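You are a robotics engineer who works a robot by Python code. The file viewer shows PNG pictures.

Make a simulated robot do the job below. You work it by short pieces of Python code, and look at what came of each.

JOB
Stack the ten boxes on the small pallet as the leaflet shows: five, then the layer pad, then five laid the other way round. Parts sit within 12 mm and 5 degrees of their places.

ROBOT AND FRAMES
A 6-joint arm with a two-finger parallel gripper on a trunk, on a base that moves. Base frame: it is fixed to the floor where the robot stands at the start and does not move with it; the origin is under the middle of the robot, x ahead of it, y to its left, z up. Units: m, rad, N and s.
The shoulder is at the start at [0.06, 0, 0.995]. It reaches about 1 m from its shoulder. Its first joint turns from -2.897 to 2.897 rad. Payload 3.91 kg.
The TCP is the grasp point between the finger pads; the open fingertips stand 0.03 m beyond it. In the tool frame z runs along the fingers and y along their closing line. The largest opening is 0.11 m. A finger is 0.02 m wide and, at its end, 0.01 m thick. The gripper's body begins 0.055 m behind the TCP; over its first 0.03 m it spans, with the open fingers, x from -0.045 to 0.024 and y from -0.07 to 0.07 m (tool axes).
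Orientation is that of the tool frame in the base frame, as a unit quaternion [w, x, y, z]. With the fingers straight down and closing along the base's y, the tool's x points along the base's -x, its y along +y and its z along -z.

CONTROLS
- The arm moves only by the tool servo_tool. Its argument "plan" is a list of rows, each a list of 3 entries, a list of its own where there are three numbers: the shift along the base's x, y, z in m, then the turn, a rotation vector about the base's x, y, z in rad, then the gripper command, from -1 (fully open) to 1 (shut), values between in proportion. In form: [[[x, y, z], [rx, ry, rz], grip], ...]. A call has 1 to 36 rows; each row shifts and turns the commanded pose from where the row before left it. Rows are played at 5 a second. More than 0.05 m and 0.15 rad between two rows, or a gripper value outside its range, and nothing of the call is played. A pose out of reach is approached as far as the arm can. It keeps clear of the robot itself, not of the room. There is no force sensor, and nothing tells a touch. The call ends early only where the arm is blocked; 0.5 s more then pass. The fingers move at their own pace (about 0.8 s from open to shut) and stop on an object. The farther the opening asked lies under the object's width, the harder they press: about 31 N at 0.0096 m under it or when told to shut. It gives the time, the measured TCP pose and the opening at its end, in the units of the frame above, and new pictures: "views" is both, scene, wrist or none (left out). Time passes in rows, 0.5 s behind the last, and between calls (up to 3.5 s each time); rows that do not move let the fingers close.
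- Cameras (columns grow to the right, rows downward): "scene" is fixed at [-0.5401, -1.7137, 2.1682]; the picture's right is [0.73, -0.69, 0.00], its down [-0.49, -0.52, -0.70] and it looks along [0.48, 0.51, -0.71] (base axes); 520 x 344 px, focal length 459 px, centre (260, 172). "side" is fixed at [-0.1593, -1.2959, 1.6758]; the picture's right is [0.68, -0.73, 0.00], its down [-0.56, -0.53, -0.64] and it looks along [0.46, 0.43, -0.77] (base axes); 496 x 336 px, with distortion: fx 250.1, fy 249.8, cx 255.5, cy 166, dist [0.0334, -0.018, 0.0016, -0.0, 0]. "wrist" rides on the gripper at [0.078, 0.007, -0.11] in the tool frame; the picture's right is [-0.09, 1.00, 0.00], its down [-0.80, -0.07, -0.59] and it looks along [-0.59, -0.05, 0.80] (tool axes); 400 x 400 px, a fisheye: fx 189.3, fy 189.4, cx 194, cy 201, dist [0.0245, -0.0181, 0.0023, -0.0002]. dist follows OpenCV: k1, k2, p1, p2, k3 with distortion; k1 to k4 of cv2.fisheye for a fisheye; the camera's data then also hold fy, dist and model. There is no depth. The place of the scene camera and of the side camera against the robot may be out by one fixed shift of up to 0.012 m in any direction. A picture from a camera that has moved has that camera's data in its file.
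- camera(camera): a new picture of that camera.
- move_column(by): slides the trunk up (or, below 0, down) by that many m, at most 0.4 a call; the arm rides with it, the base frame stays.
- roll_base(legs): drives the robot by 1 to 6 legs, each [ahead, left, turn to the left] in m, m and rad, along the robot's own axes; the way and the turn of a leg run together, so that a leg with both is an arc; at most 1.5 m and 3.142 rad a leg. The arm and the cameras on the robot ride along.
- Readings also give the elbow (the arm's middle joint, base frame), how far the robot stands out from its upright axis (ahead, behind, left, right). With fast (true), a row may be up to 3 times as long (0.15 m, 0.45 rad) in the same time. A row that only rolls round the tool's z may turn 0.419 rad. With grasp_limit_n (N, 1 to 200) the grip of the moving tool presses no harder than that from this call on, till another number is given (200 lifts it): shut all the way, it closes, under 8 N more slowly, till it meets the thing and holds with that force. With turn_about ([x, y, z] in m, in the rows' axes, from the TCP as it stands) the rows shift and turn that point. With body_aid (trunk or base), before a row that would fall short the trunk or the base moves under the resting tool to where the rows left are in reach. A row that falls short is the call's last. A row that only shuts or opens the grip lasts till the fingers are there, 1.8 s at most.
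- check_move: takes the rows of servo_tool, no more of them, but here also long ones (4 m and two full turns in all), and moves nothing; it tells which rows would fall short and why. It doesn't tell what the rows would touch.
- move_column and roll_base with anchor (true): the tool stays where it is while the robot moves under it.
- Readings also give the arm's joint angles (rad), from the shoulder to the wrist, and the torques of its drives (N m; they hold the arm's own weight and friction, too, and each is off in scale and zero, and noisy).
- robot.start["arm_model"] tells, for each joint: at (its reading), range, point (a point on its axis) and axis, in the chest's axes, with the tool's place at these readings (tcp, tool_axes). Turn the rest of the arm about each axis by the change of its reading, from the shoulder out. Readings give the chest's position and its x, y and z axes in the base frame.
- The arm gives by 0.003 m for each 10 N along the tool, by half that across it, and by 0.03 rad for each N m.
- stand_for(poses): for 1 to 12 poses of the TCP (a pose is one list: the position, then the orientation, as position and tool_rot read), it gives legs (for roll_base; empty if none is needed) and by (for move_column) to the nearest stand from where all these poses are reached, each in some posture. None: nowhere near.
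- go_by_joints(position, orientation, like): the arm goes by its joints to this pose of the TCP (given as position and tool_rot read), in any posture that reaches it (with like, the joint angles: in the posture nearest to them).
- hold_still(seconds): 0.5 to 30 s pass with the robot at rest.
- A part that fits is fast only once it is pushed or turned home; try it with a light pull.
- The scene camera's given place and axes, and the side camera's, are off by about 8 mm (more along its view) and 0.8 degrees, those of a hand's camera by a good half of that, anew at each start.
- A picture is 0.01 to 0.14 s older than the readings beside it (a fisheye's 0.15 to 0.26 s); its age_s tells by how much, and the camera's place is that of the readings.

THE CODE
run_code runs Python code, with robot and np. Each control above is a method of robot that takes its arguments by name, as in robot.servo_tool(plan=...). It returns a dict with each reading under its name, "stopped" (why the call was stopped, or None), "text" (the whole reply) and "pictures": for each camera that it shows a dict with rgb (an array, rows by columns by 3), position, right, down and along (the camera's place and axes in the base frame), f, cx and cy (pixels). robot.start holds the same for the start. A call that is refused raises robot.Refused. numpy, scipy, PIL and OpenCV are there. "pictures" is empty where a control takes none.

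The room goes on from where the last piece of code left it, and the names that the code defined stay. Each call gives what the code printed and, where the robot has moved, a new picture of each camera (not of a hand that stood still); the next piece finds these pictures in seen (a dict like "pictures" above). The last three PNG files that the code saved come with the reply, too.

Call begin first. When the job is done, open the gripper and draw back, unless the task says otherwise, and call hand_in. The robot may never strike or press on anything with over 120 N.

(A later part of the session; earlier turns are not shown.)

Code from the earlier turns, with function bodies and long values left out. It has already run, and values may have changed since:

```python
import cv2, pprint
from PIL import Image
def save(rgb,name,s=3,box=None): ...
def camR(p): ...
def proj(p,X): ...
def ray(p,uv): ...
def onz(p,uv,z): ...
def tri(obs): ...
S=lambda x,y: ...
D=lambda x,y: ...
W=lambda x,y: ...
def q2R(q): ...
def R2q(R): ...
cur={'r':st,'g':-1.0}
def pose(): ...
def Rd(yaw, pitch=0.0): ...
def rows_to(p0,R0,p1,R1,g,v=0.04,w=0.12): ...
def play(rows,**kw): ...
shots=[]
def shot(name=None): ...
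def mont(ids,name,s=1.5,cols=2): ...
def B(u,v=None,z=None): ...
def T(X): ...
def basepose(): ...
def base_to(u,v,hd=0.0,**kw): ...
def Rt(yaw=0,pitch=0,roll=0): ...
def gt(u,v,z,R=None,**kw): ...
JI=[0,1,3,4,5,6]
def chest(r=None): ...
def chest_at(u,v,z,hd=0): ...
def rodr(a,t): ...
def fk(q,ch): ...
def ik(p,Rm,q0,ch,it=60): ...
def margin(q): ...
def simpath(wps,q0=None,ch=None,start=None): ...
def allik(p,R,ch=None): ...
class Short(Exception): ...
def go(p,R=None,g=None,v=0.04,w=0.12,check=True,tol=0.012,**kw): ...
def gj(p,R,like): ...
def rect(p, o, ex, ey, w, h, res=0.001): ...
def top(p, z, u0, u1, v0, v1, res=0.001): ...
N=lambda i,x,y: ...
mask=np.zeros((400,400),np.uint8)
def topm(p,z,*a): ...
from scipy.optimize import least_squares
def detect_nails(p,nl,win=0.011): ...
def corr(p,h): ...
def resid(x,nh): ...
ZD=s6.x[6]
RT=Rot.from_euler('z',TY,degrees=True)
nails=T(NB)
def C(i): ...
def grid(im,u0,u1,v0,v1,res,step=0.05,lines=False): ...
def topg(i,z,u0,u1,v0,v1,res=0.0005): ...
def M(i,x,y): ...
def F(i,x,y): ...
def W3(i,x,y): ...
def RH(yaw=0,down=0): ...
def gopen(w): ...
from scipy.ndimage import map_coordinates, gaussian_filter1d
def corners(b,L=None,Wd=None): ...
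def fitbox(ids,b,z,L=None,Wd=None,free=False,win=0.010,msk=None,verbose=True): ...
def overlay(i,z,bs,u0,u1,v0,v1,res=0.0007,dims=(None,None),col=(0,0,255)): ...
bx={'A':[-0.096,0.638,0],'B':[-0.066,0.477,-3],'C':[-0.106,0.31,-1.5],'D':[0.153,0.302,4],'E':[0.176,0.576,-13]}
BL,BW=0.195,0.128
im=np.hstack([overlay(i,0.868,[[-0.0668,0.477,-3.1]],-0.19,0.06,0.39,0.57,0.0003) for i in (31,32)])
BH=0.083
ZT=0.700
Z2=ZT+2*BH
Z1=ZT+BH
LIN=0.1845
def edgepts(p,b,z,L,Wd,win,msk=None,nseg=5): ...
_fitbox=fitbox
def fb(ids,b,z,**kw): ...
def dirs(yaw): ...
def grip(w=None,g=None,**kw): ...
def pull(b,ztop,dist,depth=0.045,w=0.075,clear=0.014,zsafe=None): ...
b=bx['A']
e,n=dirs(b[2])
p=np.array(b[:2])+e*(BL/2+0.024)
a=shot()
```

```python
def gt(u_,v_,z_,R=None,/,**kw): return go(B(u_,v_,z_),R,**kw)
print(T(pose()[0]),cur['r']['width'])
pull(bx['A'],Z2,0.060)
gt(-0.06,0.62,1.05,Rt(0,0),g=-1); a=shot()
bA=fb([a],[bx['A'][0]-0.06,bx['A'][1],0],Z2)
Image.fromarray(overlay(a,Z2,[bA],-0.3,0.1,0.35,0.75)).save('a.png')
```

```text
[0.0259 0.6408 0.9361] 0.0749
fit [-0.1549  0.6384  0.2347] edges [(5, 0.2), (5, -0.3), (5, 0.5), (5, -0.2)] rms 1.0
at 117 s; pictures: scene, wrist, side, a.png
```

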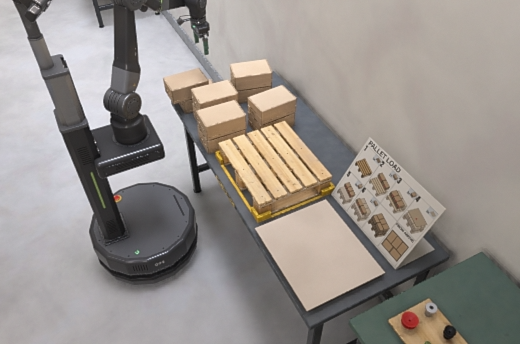

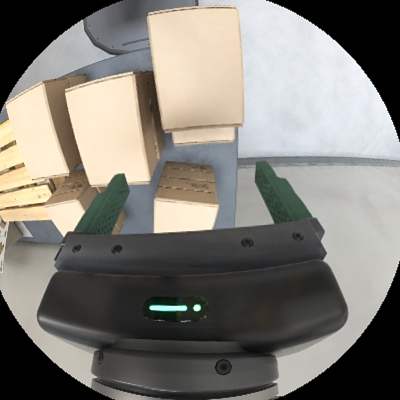

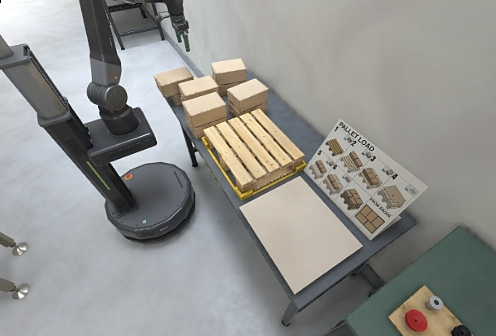

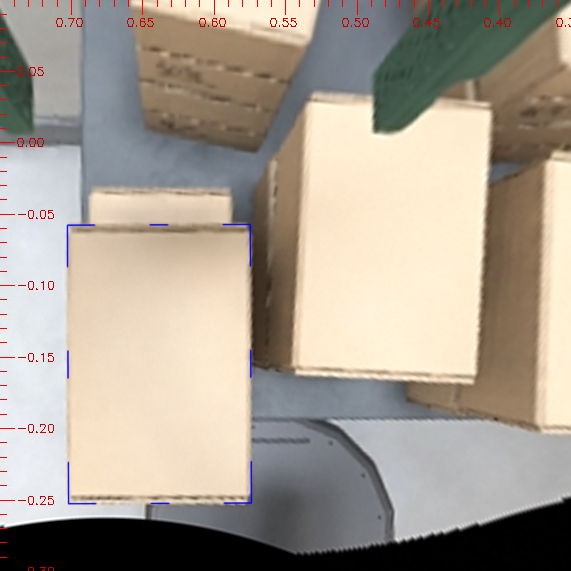

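```python
lowA=fb([a],[-0.103,0.64,0],Z1)
Image.fromarray(overlay(a,Z1,[lowA],-0.3,0.1,0.35,0.75)).save('a.png')
def show(o):
    for s in o: print(np.round(s['q'][JI],2),'margin %.2f err %.4f s5 %.2f step %.2f'%(s['margin'],s['err'],s['s5'],s['step']))
ch=chest_at(-0.92,0.50,0.995)
sols=allik(B(-0.32,0.638,1.0),RH(0),ch); print(sols)
for q in sols:
    o=simpath([(B(-0.32,0.638,0.825),RH(0)),(B(-0.235,0.638,0.825),RH(0)),(B(-0.235,0.638,0.98),RH(0)),(B(-0.30,0.50,0.98),RH(0)),(B(-0.40,0.70,0.98),RH(90))],q,ch); show(o)
    ch2=chest_at(-0.62,-0.52,0.995)
    show(simpath([(B(0.0995,-0.24,0.98),RH(90)),(B(0.0995,-0.24,0.8375),RH(90)),(B(0.0995,-0.31,0.8375),RH(90)),(B(0.0995,-0.31,0.95),RH(90)),(B(0.0995,-0.28,0.95),Rt(90,0))],o[-1]['q'],ch2)); print()
```

```text
fit [-0.0994  0.6654 -0.6839] edges [(0, None), (5, 0.0), (0, None), (0, None)] rms 0.42
[array([-0.5379,  0.717 ,  0.    ,  1.8729,  0.6112, -1.1031,  1.265 ])]
[-0.54  1.21  1.77  0.55 -1.43  1.49] margin 0.57 err 0.0000 s5 1.15 step 0.06
[-0.45  1.22  1.56  0.48 -1.25  1.41] margin 0.61 err 0.0000 s5 1.25 step 0.05
[-0.44  0.85  1.65  0.54 -1.    1.26] margin 0.78 err 0.0000 s5 1.00 step 0.05
[-0.18  0.78  1.96  0.2  -1.18  1.49] margin 0.69 err 0.0000 s5 1.02 step 0.05
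[ 0.01  0.89  1.84 -1.58 -1.58  1.98] margin 0.43 err 0.0000 s5 1.19 step 0.07
[-0.12  1.19  1.09 -1.49 -1.48  2.43] margin 0.44 err 0.0000 s5 1.48 step 0.08
[-0.12  1.44  1.   -1.48 -1.49  2.27] margin 0.52 err 0.0000 s5 1.48 step 0.03
[-0.01  1.43  1.02 -1.56 -1.57  2.26] margin 0.44 err 0.0000 s5 1.51 step 0.03
[-0.01  1.23  1.1  -1.57 -1.56  2.38] margin 0.44 err 0.0000 s5 1.56 step 0.04
[-0.26  1.05  0.65 -3.14 -1.44  1.83] margin -0.28 err 0.0000 s5 1.44 step 0.05
at 117 s; pictures: a.png
```

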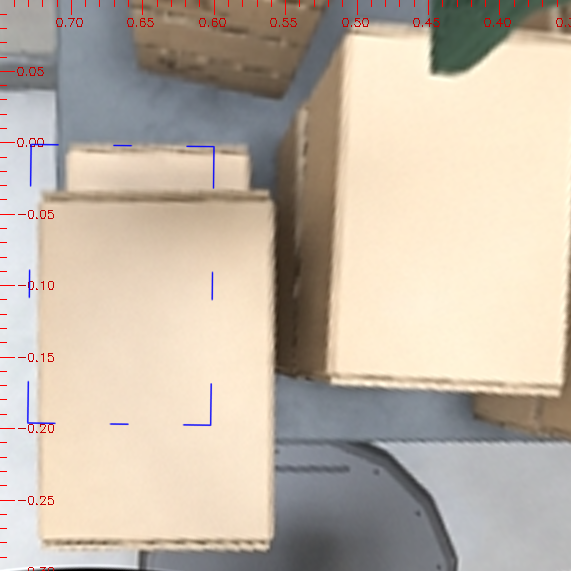

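```python
gt(-0.06,0.52,1.05,Rt(0,0))
base_to(-0.92,0.52)
def toH(u_,v_,z_,yaw=0):
    sols=[q for q in allik(B(u_,v_,z_),RH(yaw)) if q[5]<0]; q=max(sols,key=margin); gj(B(u_,v_,z_),RH(yaw),q)
def toD(u_,v_,z_,yaw=0,pitch=0):
    sols=[q for q in allik(B(u_,v_,z_),Rt(yaw,pitch)) if q[5]>0]; q=max(sols,key=margin); gj(B(u_,v_,z_),Rt(yaw,pitch),q)
toH(-0.34,0.638,1.0)
ZG=Z1+BH/2
gt(-0.31,0.638,ZG,RH(0)); gt(-0.295,0.638,ZG,RH(0)); a=shot()
print(cur['r']['text'])
def up(i,name,s=2.5): save(np.rot90(shots[i]['rgb'],1),name,s)
up(a,'a.png')
```

```text
base [-0.923  0.521 -0.296] tcp [-0.4171  0.6256  1.0527]
gj [-0.3405  0.6368  0.9998] [-0.527, 0.689, 0.0, 1.957, 0.574, -1.143, 1.312]
time: 127.1
position: [0.3434, 0.0022, 0.8223]
tool_rot: [0.562, 0.564, 0.428, 0.428]
width: 0.1099
joint angles: [-0.476, 1.213, 0.0, 1.74, 0.475, -1.403, 1.487]
joint torques: [-0.27, -20.79, 0.41, 0.5, -0.08, -0.97, -0.14]
elbow: [0.1427, 0.1165, 1.1938]
trunk travel left (down, up): [-0.41, 0.13]
robot x, y, heading: [-0.2938, 0.0584, -0.276]
stands out: [0.655, 0.28, 0.28, 0.28]
chest position: [-0.2905, 0.0574, 0.9936]
chest axes: [[0.9611, -0.2762, -0.0014], [0.2762, 0.9611, -0.0008], [0.0015, 0.0004, 1.0]]
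at 127 s; pictures: scene, wrist, side, a.png
```

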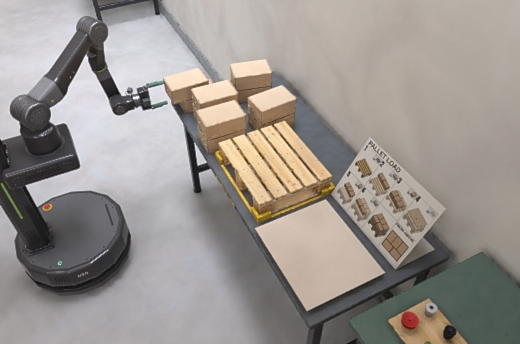

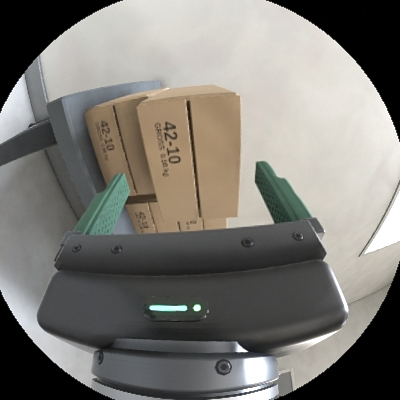

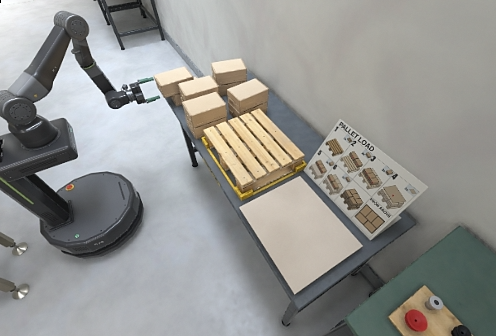

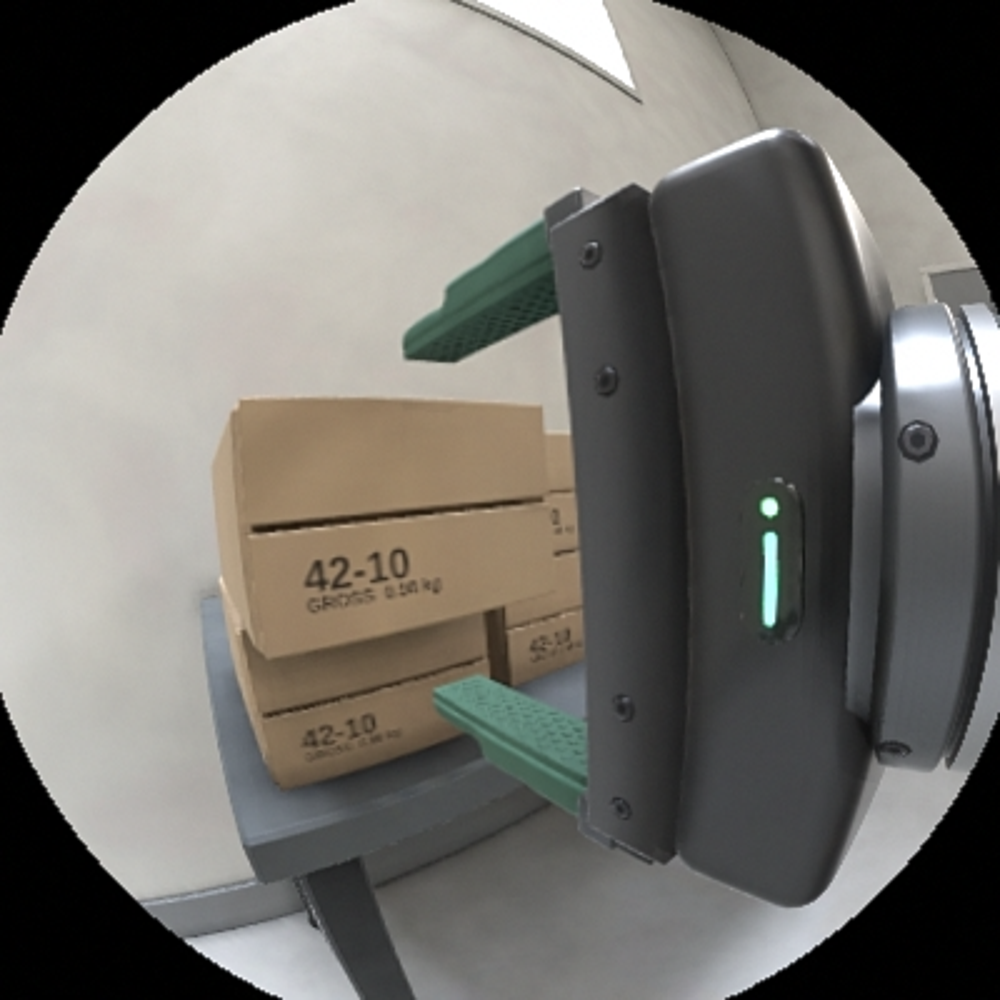

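```python
def front(i,u,v0,v1,z0,z1,res=0.0003):
    return grid(rect(C(i),[u,v1,z1],[0,-1,0],[0,0,-1],v1-v0,z1-z0,res),z0,z1,v0,v1,res)
Image.fromarray(np.hstack([front(a,-0.2524,0.55,0.73,0.68,0.89),front(a,-0.197,0.55,0.73,0.68,0.89)])).save('a.png')
for k in range(3):
    r=play([[[0,0,0],[0,0,0],-1.0]]); print(T(r['position']),np.degrees((pose()[1]*RH(0).inv()).as_rotvec()))
for k in range(3):
    gt(-0.295,0.638,ZG,RH(0)); print(T(pose()[0]),np.degrees((pose()[1]*RH(0).inv()).as_rotvec()))
```

```text
[-0.2943  0.6376  0.8223] [0.129  0.0981 0.0027]
[-0.2943  0.6376  0.8224] [0.129  0.0981 0.0027]
[-0.2943  0.6376  0.8224] [0.129  0.0981 0.0027]
[-0.2956  0.6389  0.8247] [-0.258  -0.1961  0.0027]
[-0.2944  0.6387  0.8259] [0.0309 0.227  0.0027]
[-0.2952  0.6367  0.823 ] [-0.356  -0.0671  0.0027]
at 130 s; pictures: scene, wrist, side, a.png
```

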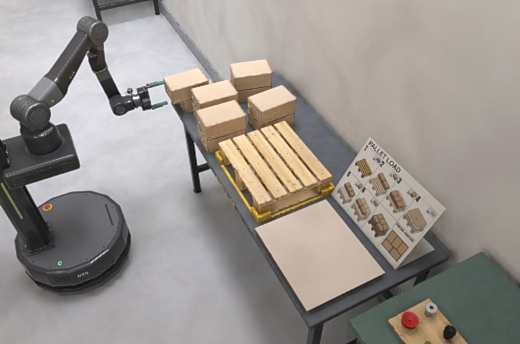

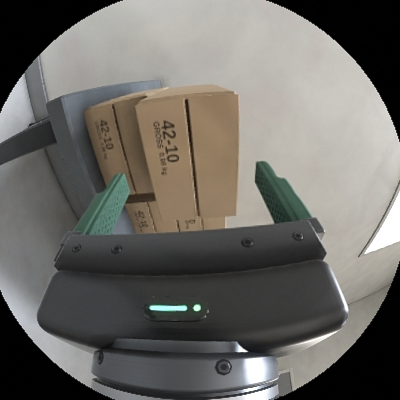

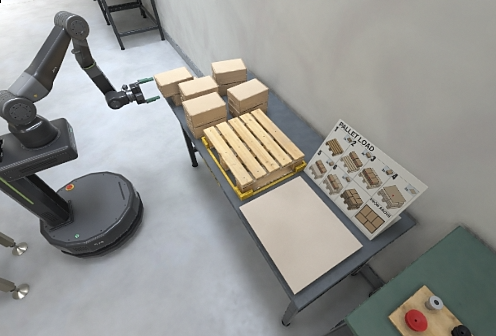

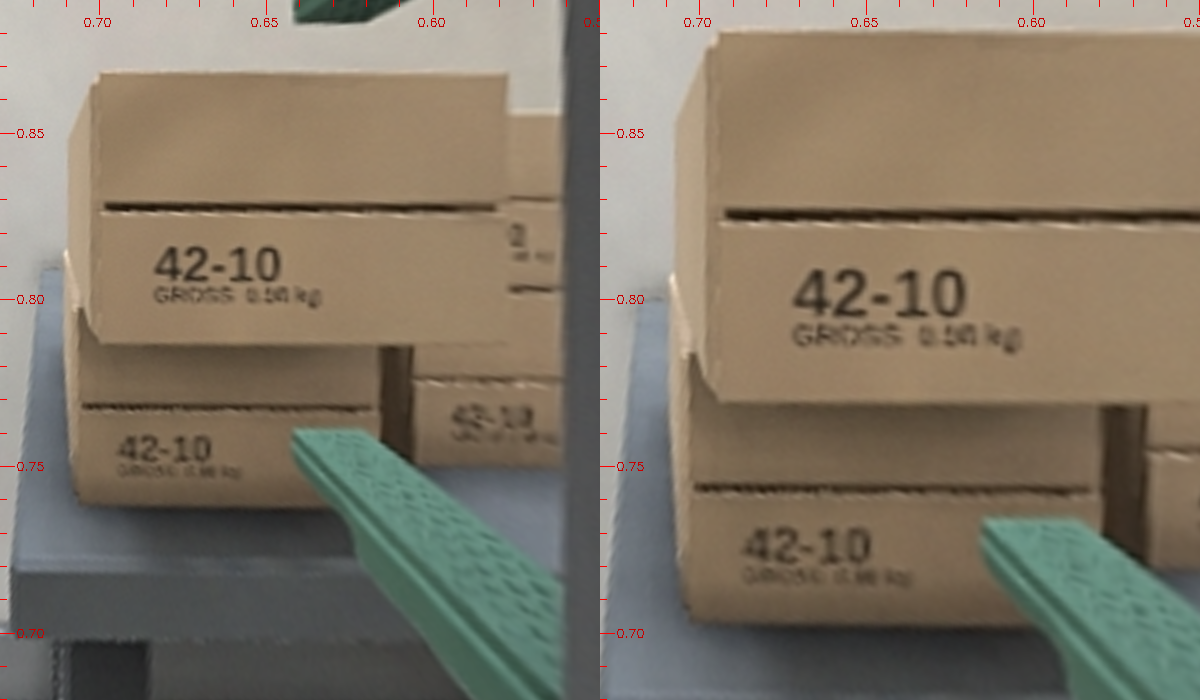

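```python
ZT=0.702; Z1=ZT+BH; Z2=ZT+2*BH; ZG2=Z1+BH/2; ZG1=ZT+BH/2
t0=np.array(cur['r']['joint torques'])
gt(-0.28,0.6384,ZG2,RH(0)); gt(-0.235,0.6384,ZG2,RH(0),v=0.015)
t1=np.array(cur['r']['joint torques'])
print('w',grip(g=1.0)); print(T(pose()[0]))
gt(-0.235,0.6384,ZG2+0.025,RH(0),v=0.008); a=shot()
print(t0,t1,cur['r']['text']); print(T(pose()[0]),np.degrees(RT.inv().apply((pose()[1]*RH(0).inv()).as_rotvec())))
up(a,'a.png')
def sideviews(name,box=(150,40,330,200),s=4):
    A=robot.camera(camera='scene')['pictures']['scene']['rgb']; Bq=robot.camera(camera='side')['pictures']['side']['rgb']
    f=lambda im:np.array(Image.fromarray(np.asarray(im).astype(np.uint8)).crop(box).resize(((box[2]-box[0])*s,(box[3]-box[1])*s),Image.BICUBIC))
    Image.fromarray(np.hstack([f(A),f(Bq)])).save(name)
sideviews('b.png',(110,40,260,150))
```

```text
w 0.0837
[-0.2351  0.6387  0.8269]
[  0.24 -20.77   0.26   0.18  -0.1   -1.05  -0.21] [ -0.05 -22.23   0.5   -0.92  -0.37  -1.06  -0.03] time: 135.1
position: [0.3987, -0.0126, 0.8505]
tool_rot: [0.562, 0.564, 0.429, 0.427]
width: 0.0837
joint angles: [-0.419, 1.148, 0.0, 1.623, 0.436, -1.232, 1.417]
joint torques: [-0.31, -27.36, 0.94, -3.7, -0.89, -3.34, -0.13]
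elbow: [0.1325, 0.0922, 1.2176]
trunk travel left (down, up): [-0.41, 0.13]
robot x, y, heading: [-0.2938, 0.0584, -0.276]
stands out: [0.714, 0.28, 0.28, 0.28]
chest position: [-0.2892, 0.0572, 0.9945]
chest axes: [[0.9611, -0.2762, -0.0023], [0.2762, 0.9611, -0.0009], [0.0025, 0.0002, 1.0]]
[-0.237   0.6381  0.8505] [-0.0309  0.227   0.0027]
at 135 s; pictures: scene, wrist, side, a.png, b.png
```

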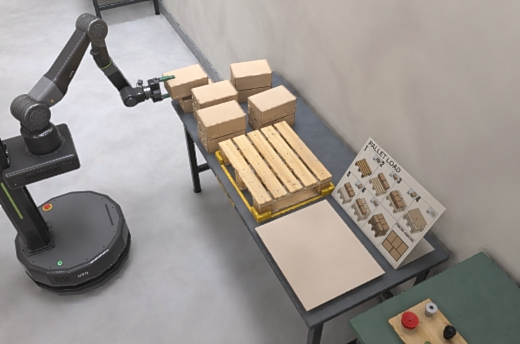

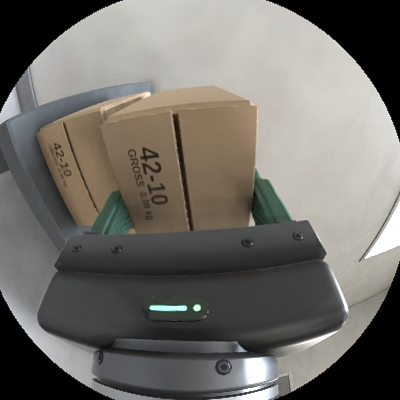

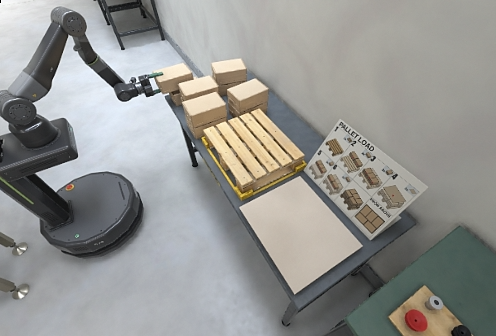

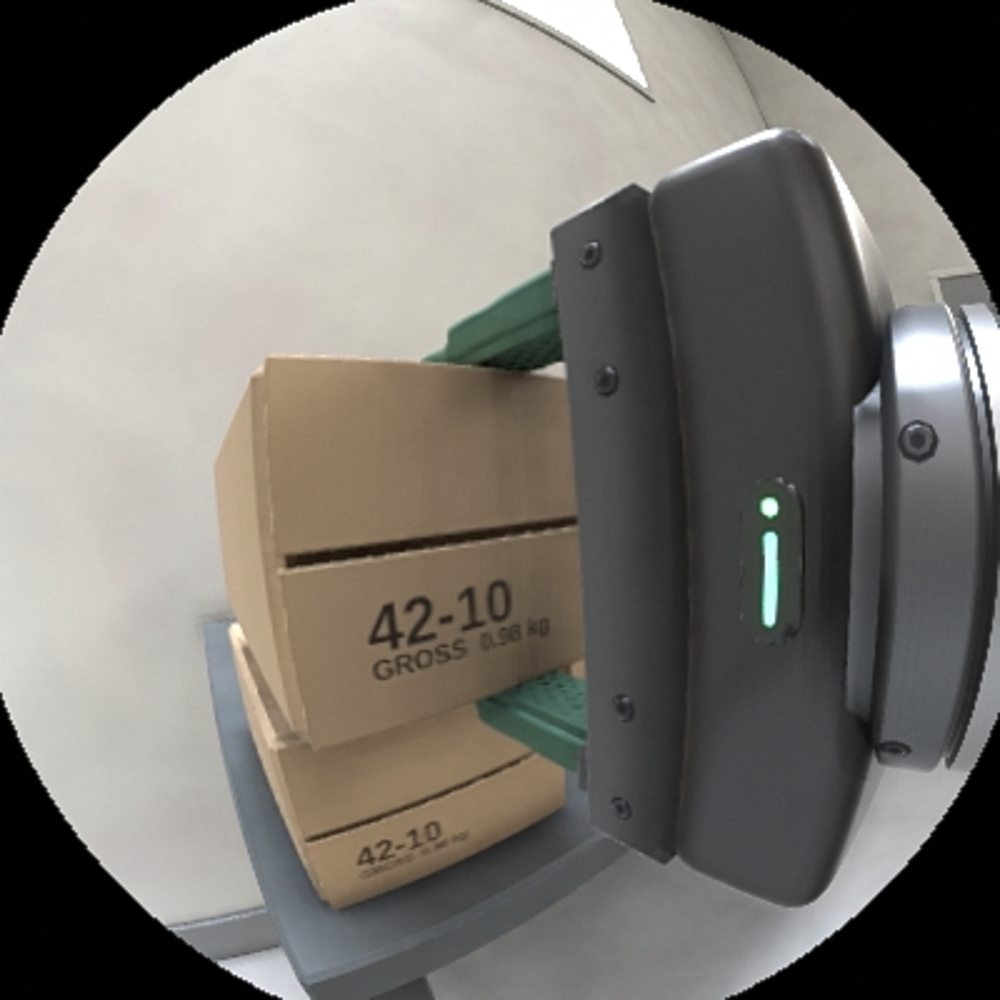

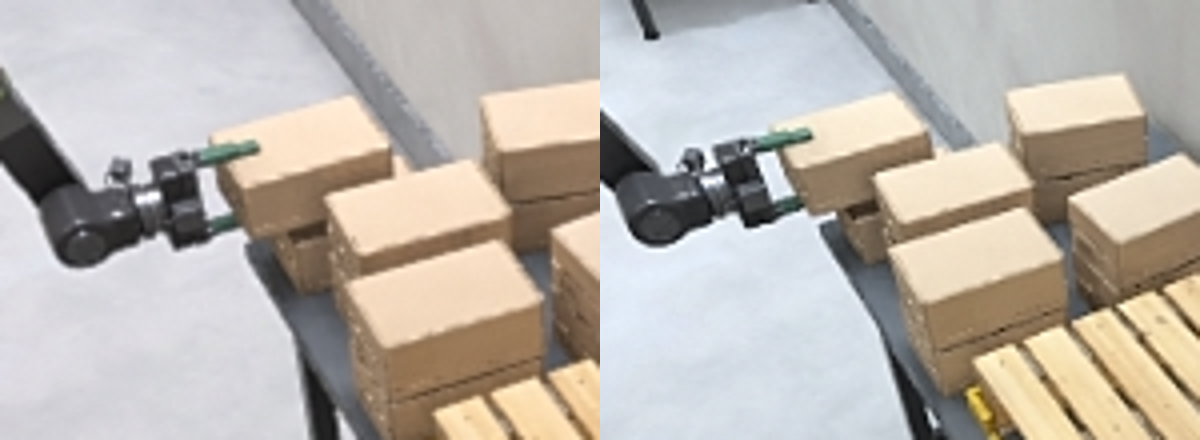

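```python
gt(-0.235,0.6384,ZG2+0.05,RH(0),v=0.008); b=shot(); print(cur['r']['joint torques'],cur['r']['width'])
cur['r']=robot.hold_still(seconds=5); c=shot(); print(cur['r']['joint torques'],cur['r']['width'])
def toolproj(i,Pt):
    p=shots[i]; return proj(C(i),p['tcp']+q2R(p['q']).apply(np.atleast_2d(Pt)))
def heldov(i,d=0.047,s=3,xo=0.0):
    im=cv2.resize(np.asarray(shots[i]['rgb']).astype(np.uint8),None,fx=s,fy=s,interpolation=cv2.INTER_CUBIC)
    z0=0.03-d; V=[np.array([x+xo,y,z]) for x in(-BW/2,BW/2) for y in(-BH/2,BH/2) for z in(z0,z0+BL)]
    for m in range(8):
        for n_ in range(m):
            if bin(m^n_).count('1')==1 and (m>=4 and n_>=4 or (m%2==0 and n_%2==0)):
                uv=(toolproj(i,np.linspace(V[m],V[n_],14))+.5)*s-.5
                for x,y in uv: cv2.circle(im,(int(round(x)),int(round(y))),1,(0,0,255),-1)
    return np.rot90(im,1)[100*s:330*s,50*s:250*s]
Image.fromarray(np.hstack([heldov(b),heldov(c)])).save('a.png')
print(np.abs(shots[b]['rgb'].astype(float)-shots[c]['rgb'])[80:230,100:260].mean())
```

```text
[-0.35, -27.24, 0.24, -4.88, -1.03, -3.3, -0.07] 0.0837
[-0.1, -27.52, 0.68, -4.38, -1.1, -3.28, -0.14] 0.0837
1.567375
at 142 s; pictures: scene, wrist, side, a.png
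```

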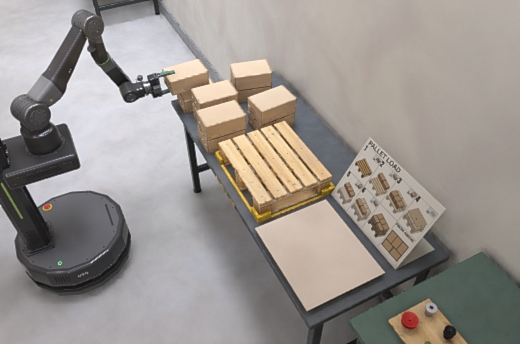

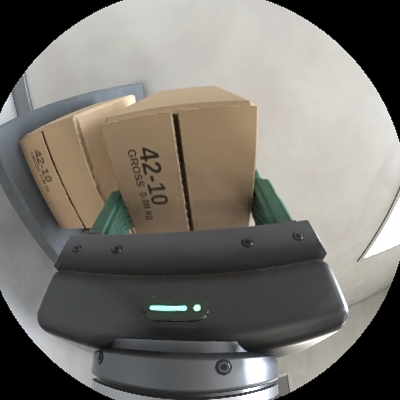

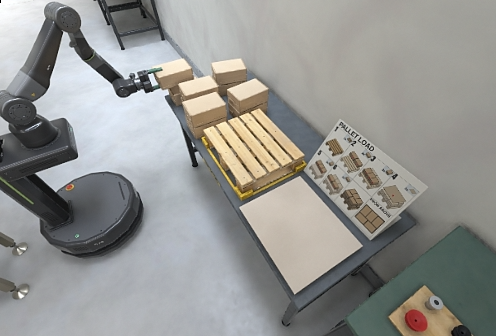

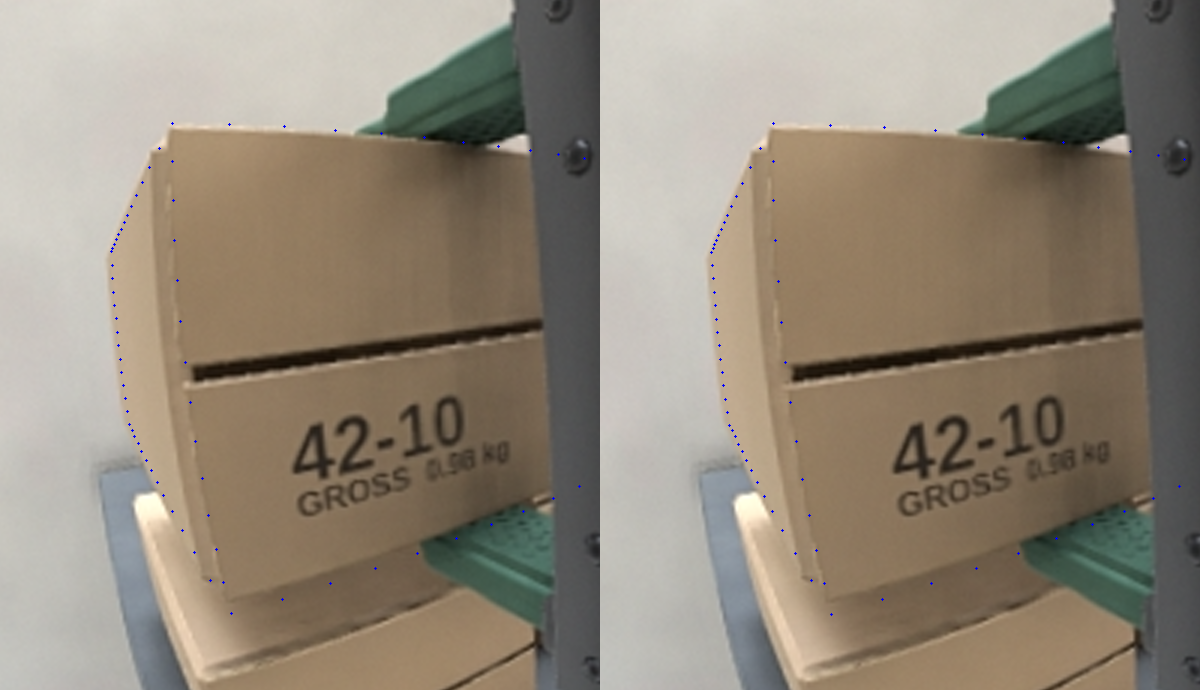

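```python
gt(-0.235,0.6384,0.99,RH(0),v=0.02)
gt(-0.22,0.72,0.99,RH(90),v=0.02,w=0.06)
base_to(-0.92,-0.52); print(cur['r']['width'])
base_to(-0.62,-0.52); print(cur['r']['width'])
gt(0.0995,-0.238,0.99,RH(90),v=0.02)
gt(0.0995,-0.238,0.86,RH(90),v=0.02); a=shot()
print(cur['r']['text'])
Image.fromarray(heldov(a)).save('a.png'); up(a,'c.png',2)
sideviews('b.png',(220,100,370,230))
```

```text
base [-0.928 -0.517 -0.926] tcp [-0.2214 -0.3201  0.9906]
0.0837
base [-0.623 -0.519 -0.067] tcp [ 0.0834 -0.3126  0.9877]
0.0837
time: 162.1
position: [0.4893, -0.9469, 0.86]
tool_rot: [0.097, 0.097, 0.702, 0.699]
width: 0.0837
joint angles: [-0.124, 1.381, 0.0, 1.047, -1.478, -1.485, 2.279]
joint torques: [-0.32, -33.05, 0.21, -6.07, 2.73, -2.54, -0.1]
elbow: [0.1861, -1.1034, 1.1254]
trunk travel left (down, up): [-0.41, 0.13]
robot x, y, heading: [-0.2824, -1.0243, -0.272]
stands out: [0.768, 0.28, 0.312, 0.28]
chest position: [-0.2766, -1.0245, 0.9941]
chest axes: [[0.9631, -0.2693, -0.0029], [0.2693, 0.9631, -0.0008], [0.003, 0.0, 1.0]]
at 162 s; pictures: scene, wrist, side, a.png, c.png, b.png
```

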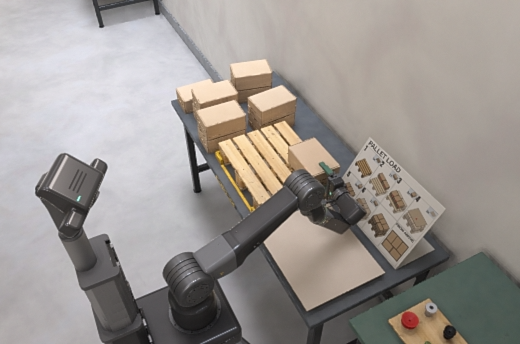

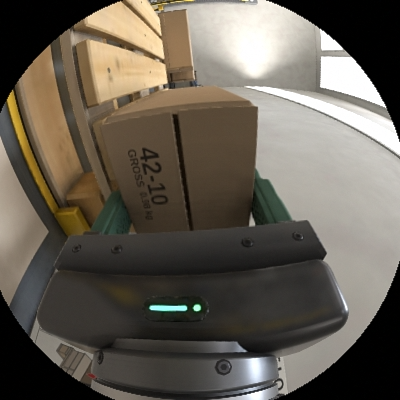

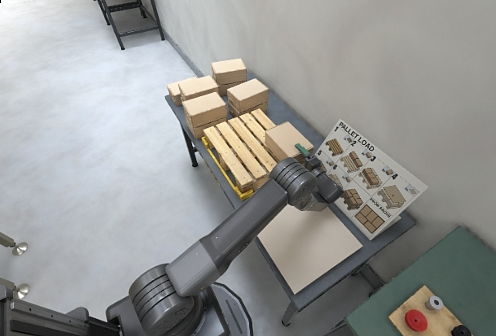

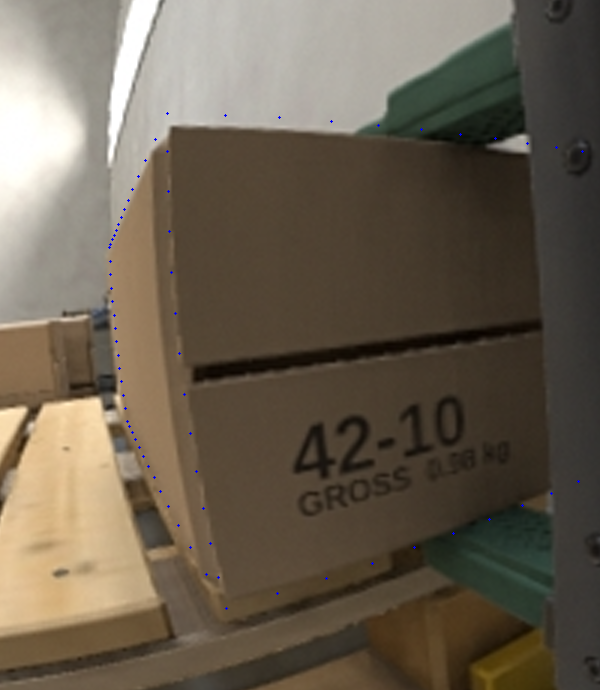

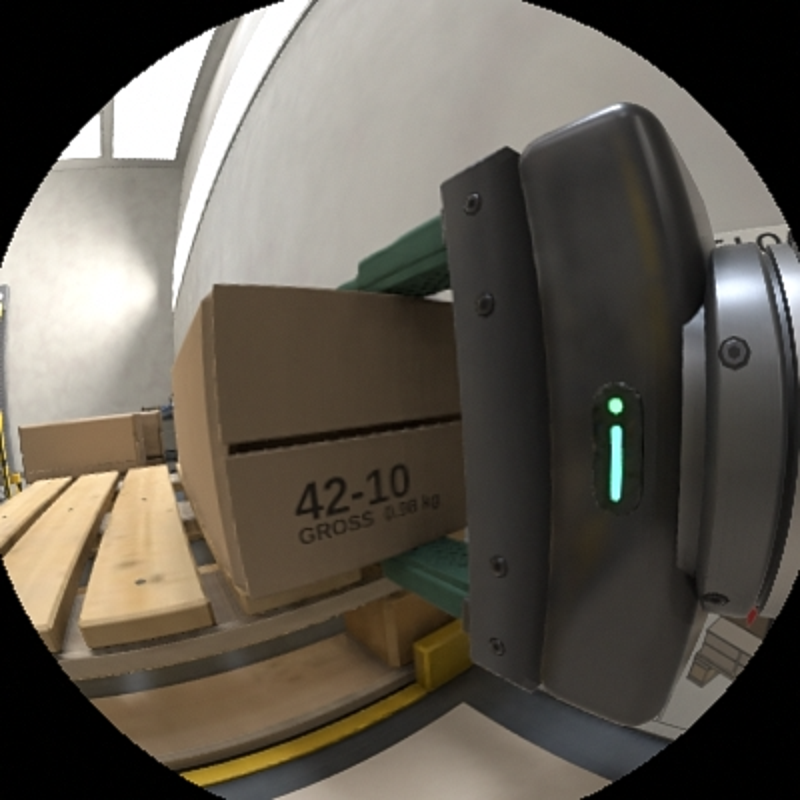

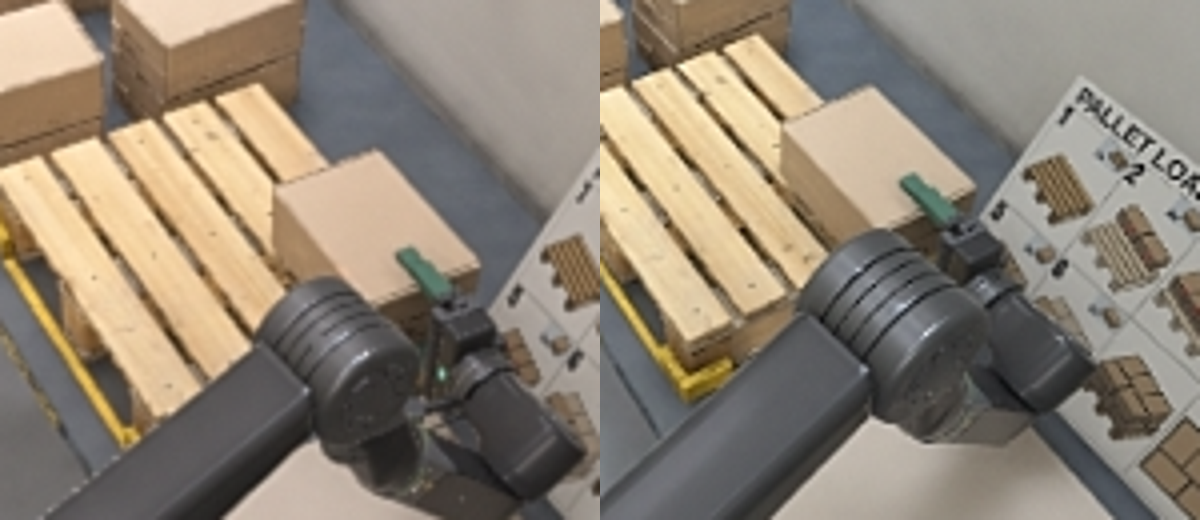

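```python
def rel(du,dv,dz,n=1,g=None):
    if g is not None: cur['g']=g
    d=RT.apply([du,dv,dz])/n
    r=play([[list(map(float,d)),[0,0,0],float(cur['g'])]]*n)
    if r['stopped']: raise Short(r['text'])
    return r
gt(0.0995,-0.238,0.843,RH(90),v=0.006); print(T(pose()[0]),cur['r']['joint torques'])
for k in range(3):
    r=rel(0,0,-0.002); print(T(r['position']),r['joint torques'])
a=shot(); up(a,'a.png',2)
```

```text
[ 0.0995 -0.2388  0.8417] [-0.4, -33.18, 0.41, -6.21, 2.77, -2.52, -0.17]
[ 0.0988 -0.2389  0.8399] [-0.09, -33.04, 0.4, -6.05, 2.75, -2.54, -0.2]
[ 0.0989 -0.2389  0.8382] [-0.14, -32.75, 0.65, -6.4, 2.64, -2.55, -0.14]
[ 0.0993 -0.2379  0.8384] [-1.26, -29.85, 0.64, -4.46, 1.71, -2.09, -0.2]
at 165 s; pictures: scene, wrist, side, a.png
```

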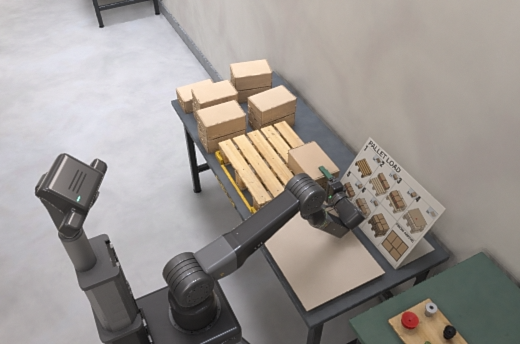

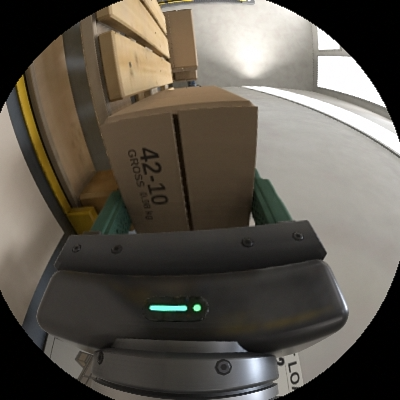

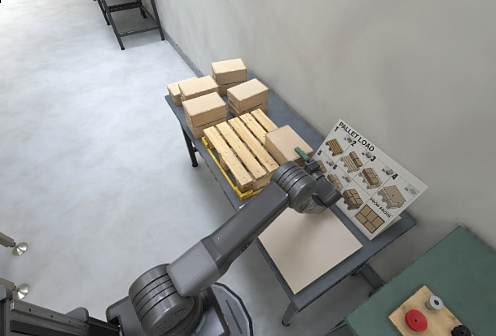

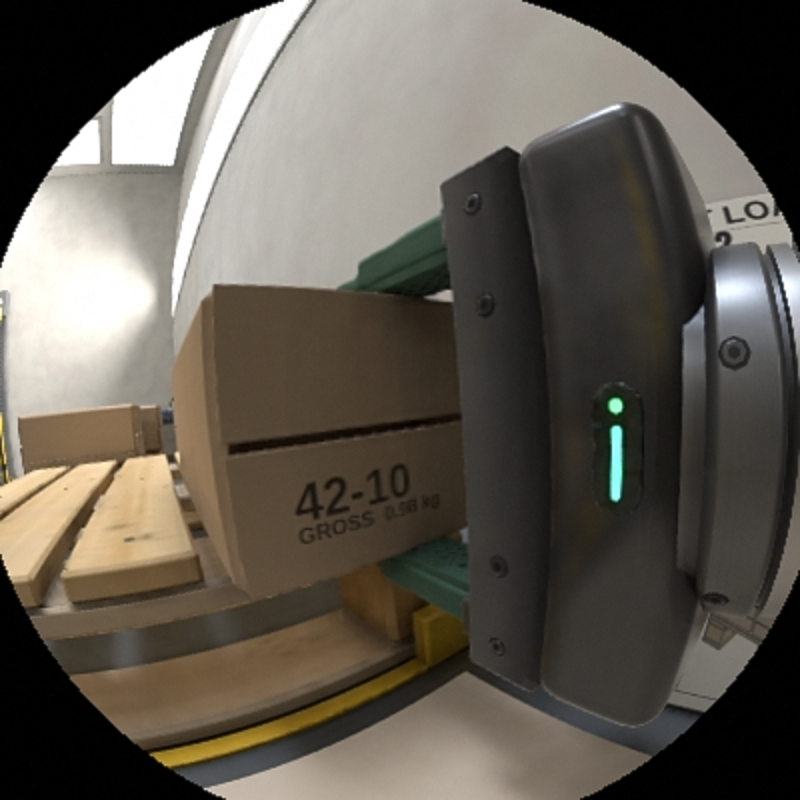

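```python
r=rel(0,0,-0.0015); print(T(r['position']),r['joint torques'])
print(grip(g=-1.0)); print(T(pose()[0]))
gt(0.0995,-0.31,0.8385,RH(90),v=0.015); gt(0.05,-0.31,1.05,RH(90))
toD(0.05,-0.22,1.08,-90)
gt(0.0995,-0.17,1.06,Rt(-90,0)); a=shot()
ZL1=ZD+BH
b1=fb([a],[0.0995,-0.1575,90],ZL1)
Image.fromarray(overlay(a,ZL1,[b1],-0.1,0.25,-0.35,0.05)).save('a.png')
```

```text
[ 0.0992 -0.2383  0.838 ] [-1.46, -25.57, 0.39, -3.2, 0.64, -1.08, -0.18]
0.1099
[ 0.0992 -0.2378  0.8339]
off target [0.0048 0.0024 0.0016] 0.4
gj [ 0.0504 -0.22    1.0807] [-0.552, 0.915, 0.0, 0.546, 0.003, 1.681, 2.117]
Traceback (most recent call last):
  File "code31", line 6, in <module>
    gt(0.0995,-0.17,1.06,Rt(-90,0)); a=shot()
    ~~^^^^^^^^^^^^^^^^^^^^^^^^^^^^^
  File "code23", line 2, in gt
    def gt(u_,v_,z_,R=None,/,**kw): return go(B(u_,v_,z_),R,**kw)
                                           ~~^^^^^^^^^^^^^^^^^^^^
  File "code9", line 58, in go
    if s['err']>2e-3 or (s['margin']<0.02 and s['margin']<margin(cur['r']['joint angles'])-0.005) or s['step']>0.5: raise Short('path bad %s'%s)
                                                                                                                    ^^^^^^^^^^^^^^^^^^^^^^^^^^^^
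Short: path bad {'q': array([-0.5747,  1.2074,  0.    ,  0.0273,  0.0004,  1.9057,  2.1437]), 'margin': np.float64(-0.007581846928302008), 'err': np.float64(8.010963952431456e-06), 's5': np.float64(1.7159148769201582), 'step': np.float64(0.1888995236608021)}
at 175 s; pictures: scene, wrist, side
```

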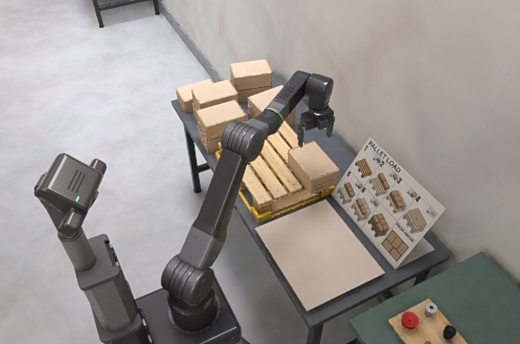

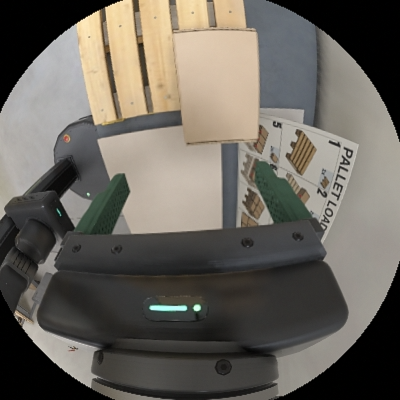

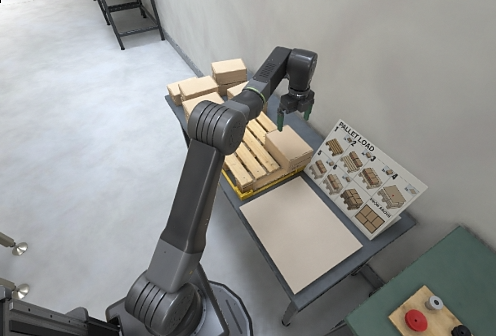

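```python
ZL1=ZD+BH
gt(0.0,-0.35,1.08,Rt(-90,0))
base_to(-0.58,-0.10)
gt(0.0995,-0.17,1.06,Rt(-90,0)); a=shot()
b1=fb([a],[0.0995,-0.1575,90],ZL1)
Image.fromarray(overlay(a,ZL1,[b1],-0.1,0.25,-0.35,0.05)).save('a.png')
```

```text
base [-0.574 -0.092 -0.353] tcp [0.0432 0.0663 1.0805]
fit [ 0.0997 -0.1556 89.3764] edges [(5, -0.3), (5, -1.0), (5, -0.8), (5, -1.2)] rms 1.18
at 183 s; pictures: scene, wrist, side, a.png
```

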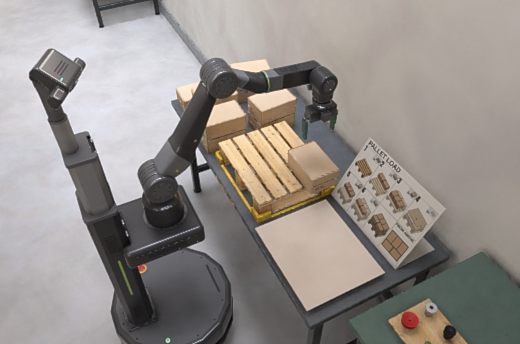

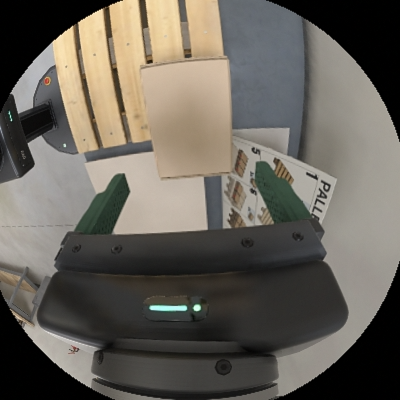

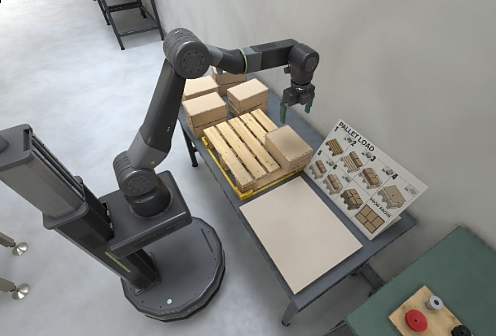

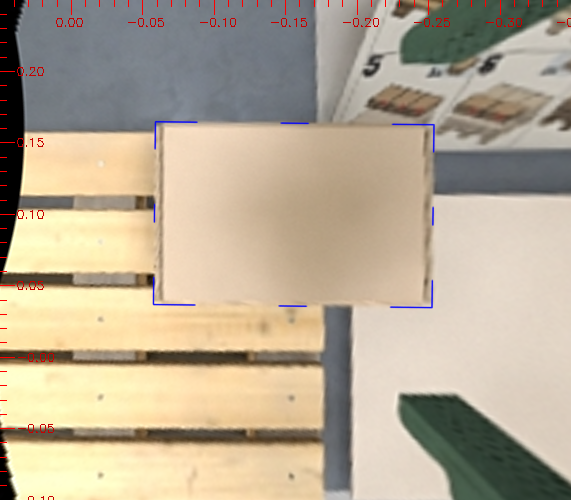

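```python
FO=0.0085
def pushto(b,tgt,ztop,ang,half,w=0.08,clear=0.012,depth=0.05,zs=None,sp=0.008,flip=False,lat=0.0,lift=True):
    # push box at b so that its centre comes to tgt; ang = push direction (deg); half = centre to pushed face
    e,n=dirs(ang); yaw=(ang+(0 if flip else 180)+180)%360-180; R=Rt(yaw,0)
    zs=zs or ztop+0.06; z=ztop-depth+0.03
    p0=np.array(b[:2])-e*(half+FO+clear)+n*lat; p1=np.array(tgt[:2])-e*(half+FO)+n*lat
    gt(*p0,zs,R,g=gopen(w)); gt(*p0,z,R,v=0.02)
    gt(*(p0+e*(clear-0.002)),z,R,v=0.005)
    if np.linalg.norm(p1-p0)>0.035: gt(*(p1-e*0.008),z,R,v=sp)
    gt(*p1,z,R,v=0.003); end=T(pose()[0])
    gt(*(p1-e*0.008),z,R)
    if lift: gt(*(p1-e*0.008),zs,R)
    return end
def look(u_,v_,z_,yaw,pitch=0):
    gt(u_,v_,z_,Rt(yaw,pitch),g=-1); return shot()
print(pushto(b1,[0.0995,0.05],ZL1,90,BL/2))
a=look(0.0995,0.03,1.06,-90)
b1=fb([a],[0.0995,0.05,90],ZL1)
Image.fromarray(overlay(a,ZL1,[b1],-0.1,0.25,-0.15,0.25)).save('a.png')
```

```text
[ 0.1011 -0.0573  0.8599]
fit [ 0.1     0.05   89.3201] edges [(5, -0.5), (5, -1.0), (5, -0.2), (5, -1.5)] rms 1.12
at 196 s; pictures: scene, wrist, side, a.png
```

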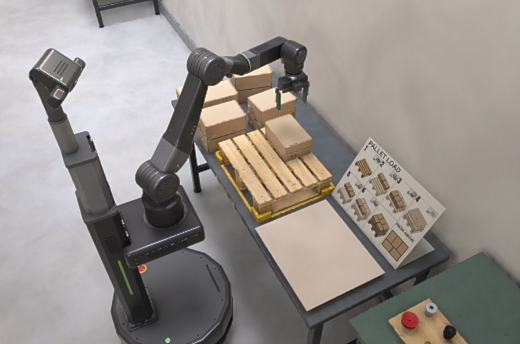

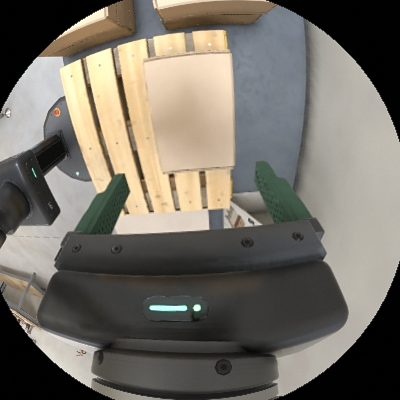

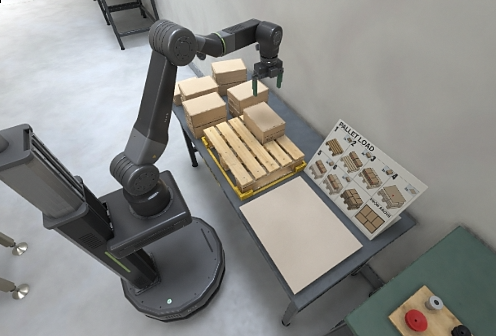

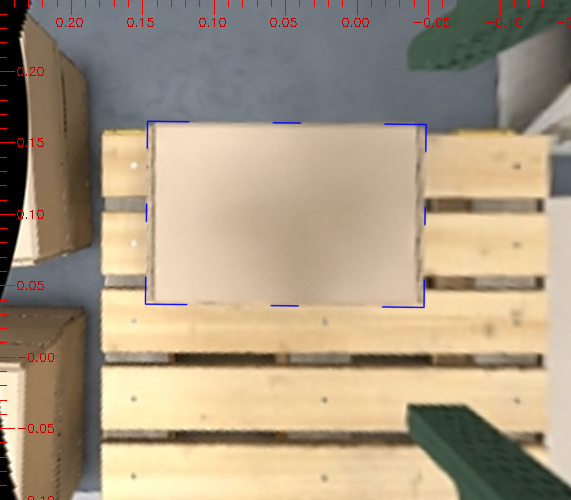

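```python
def nailcheck(i):
    d=detect_nails(C(i),nails,0.008)
    if d:
        ks=[k for k,_,_ in d]; e=np.array([T(onz(C(i),uv,ZD)[0])-nails[k] for k,uv,s in d])[:,:2]*1000
        print('nails',[(k,np.round(x,1).tolist()) for k,x in zip(ks,e)])
nailcheck(a)
print(pushto(b1,[0.0995,0.0995],ZL1,90,BL/2))
a=look(0.08,0.07,1.06,0); nailcheck(a)
b1=fb([a],[0.0995,0.0995,90],ZL1)
Image.fromarray(overlay(a,ZL1,[b1],-0.1,0.25,-0.15,0.25)).save('a.png')
gt(-0.05,0.0,1.06,Rt(0,0))
base_to(-0.58,0.42)
gt(0.0,0.45,1.0,Rt(0,0))
pull(bx['B'],Z2,0.060); pull(bx['C'],Z2,0.062)
a=look(-0.06,0.40,1.06,0)
bB=fb([a],[bx['B'][0]-0.058,bx['B'][1]+0.003,-3],Z2); bC=fb([a],[bx['C'][0]-0.06,bx['C'][1]+0.002,-1.8],Z2)
Image.fromarray(np.hstack([overlay(a,Z2,[bB,bC],-0.3,0.1,0.2,0.6),topg(a,Z1,-0.3,0.1,0.2,0.6,0.0007)])).save('b.png')
```

```text
nails [(0, [0.9, -2.3]), (2, [0.5, -1.4]), (3, [0.9, -1.5]), (6, [1.2, -1.6]), (7, [0.2, -1.4]), (10, [0.3, -1.2]), (13, [0.1, -0.4])]
[ 0.0996 -0.0047  0.8608]
nails [(6, [0.9, 0.6]), (7, [0.5, 0.2]), (8, [1.8, 0.1]), (9, [0.6, 0.8]), (10, [0.6, 0.4]), (11, [0.6, 0.2]), (13, [0.6, 0.7])]
fit [ 0.0985  0.1033 90.0779] edges [(4, -0.3), (4, -0.5), (5, -0.3), (5, -0.5)] rms 0.4
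base [-0.58   0.425 -0.468] tcp [-0.0552  0.5179  1.062 ]
off target [-0.0005  0.0048  0.0001] 0.69
fit [-0.1253  0.4801 -3.402 ] edges [(5, -0.7), (5, -0.8), (5, -0.8), (5, -0.5)] rms 0.85
fit [-0.1688  0.3095 -1.9465] edges [(5, -0.8), (5, -1.0), (5, -0.7), (5, -1.0)] rms 0.86
at 230 s; pictures: scene, wrist, side, a.png, b.png
```

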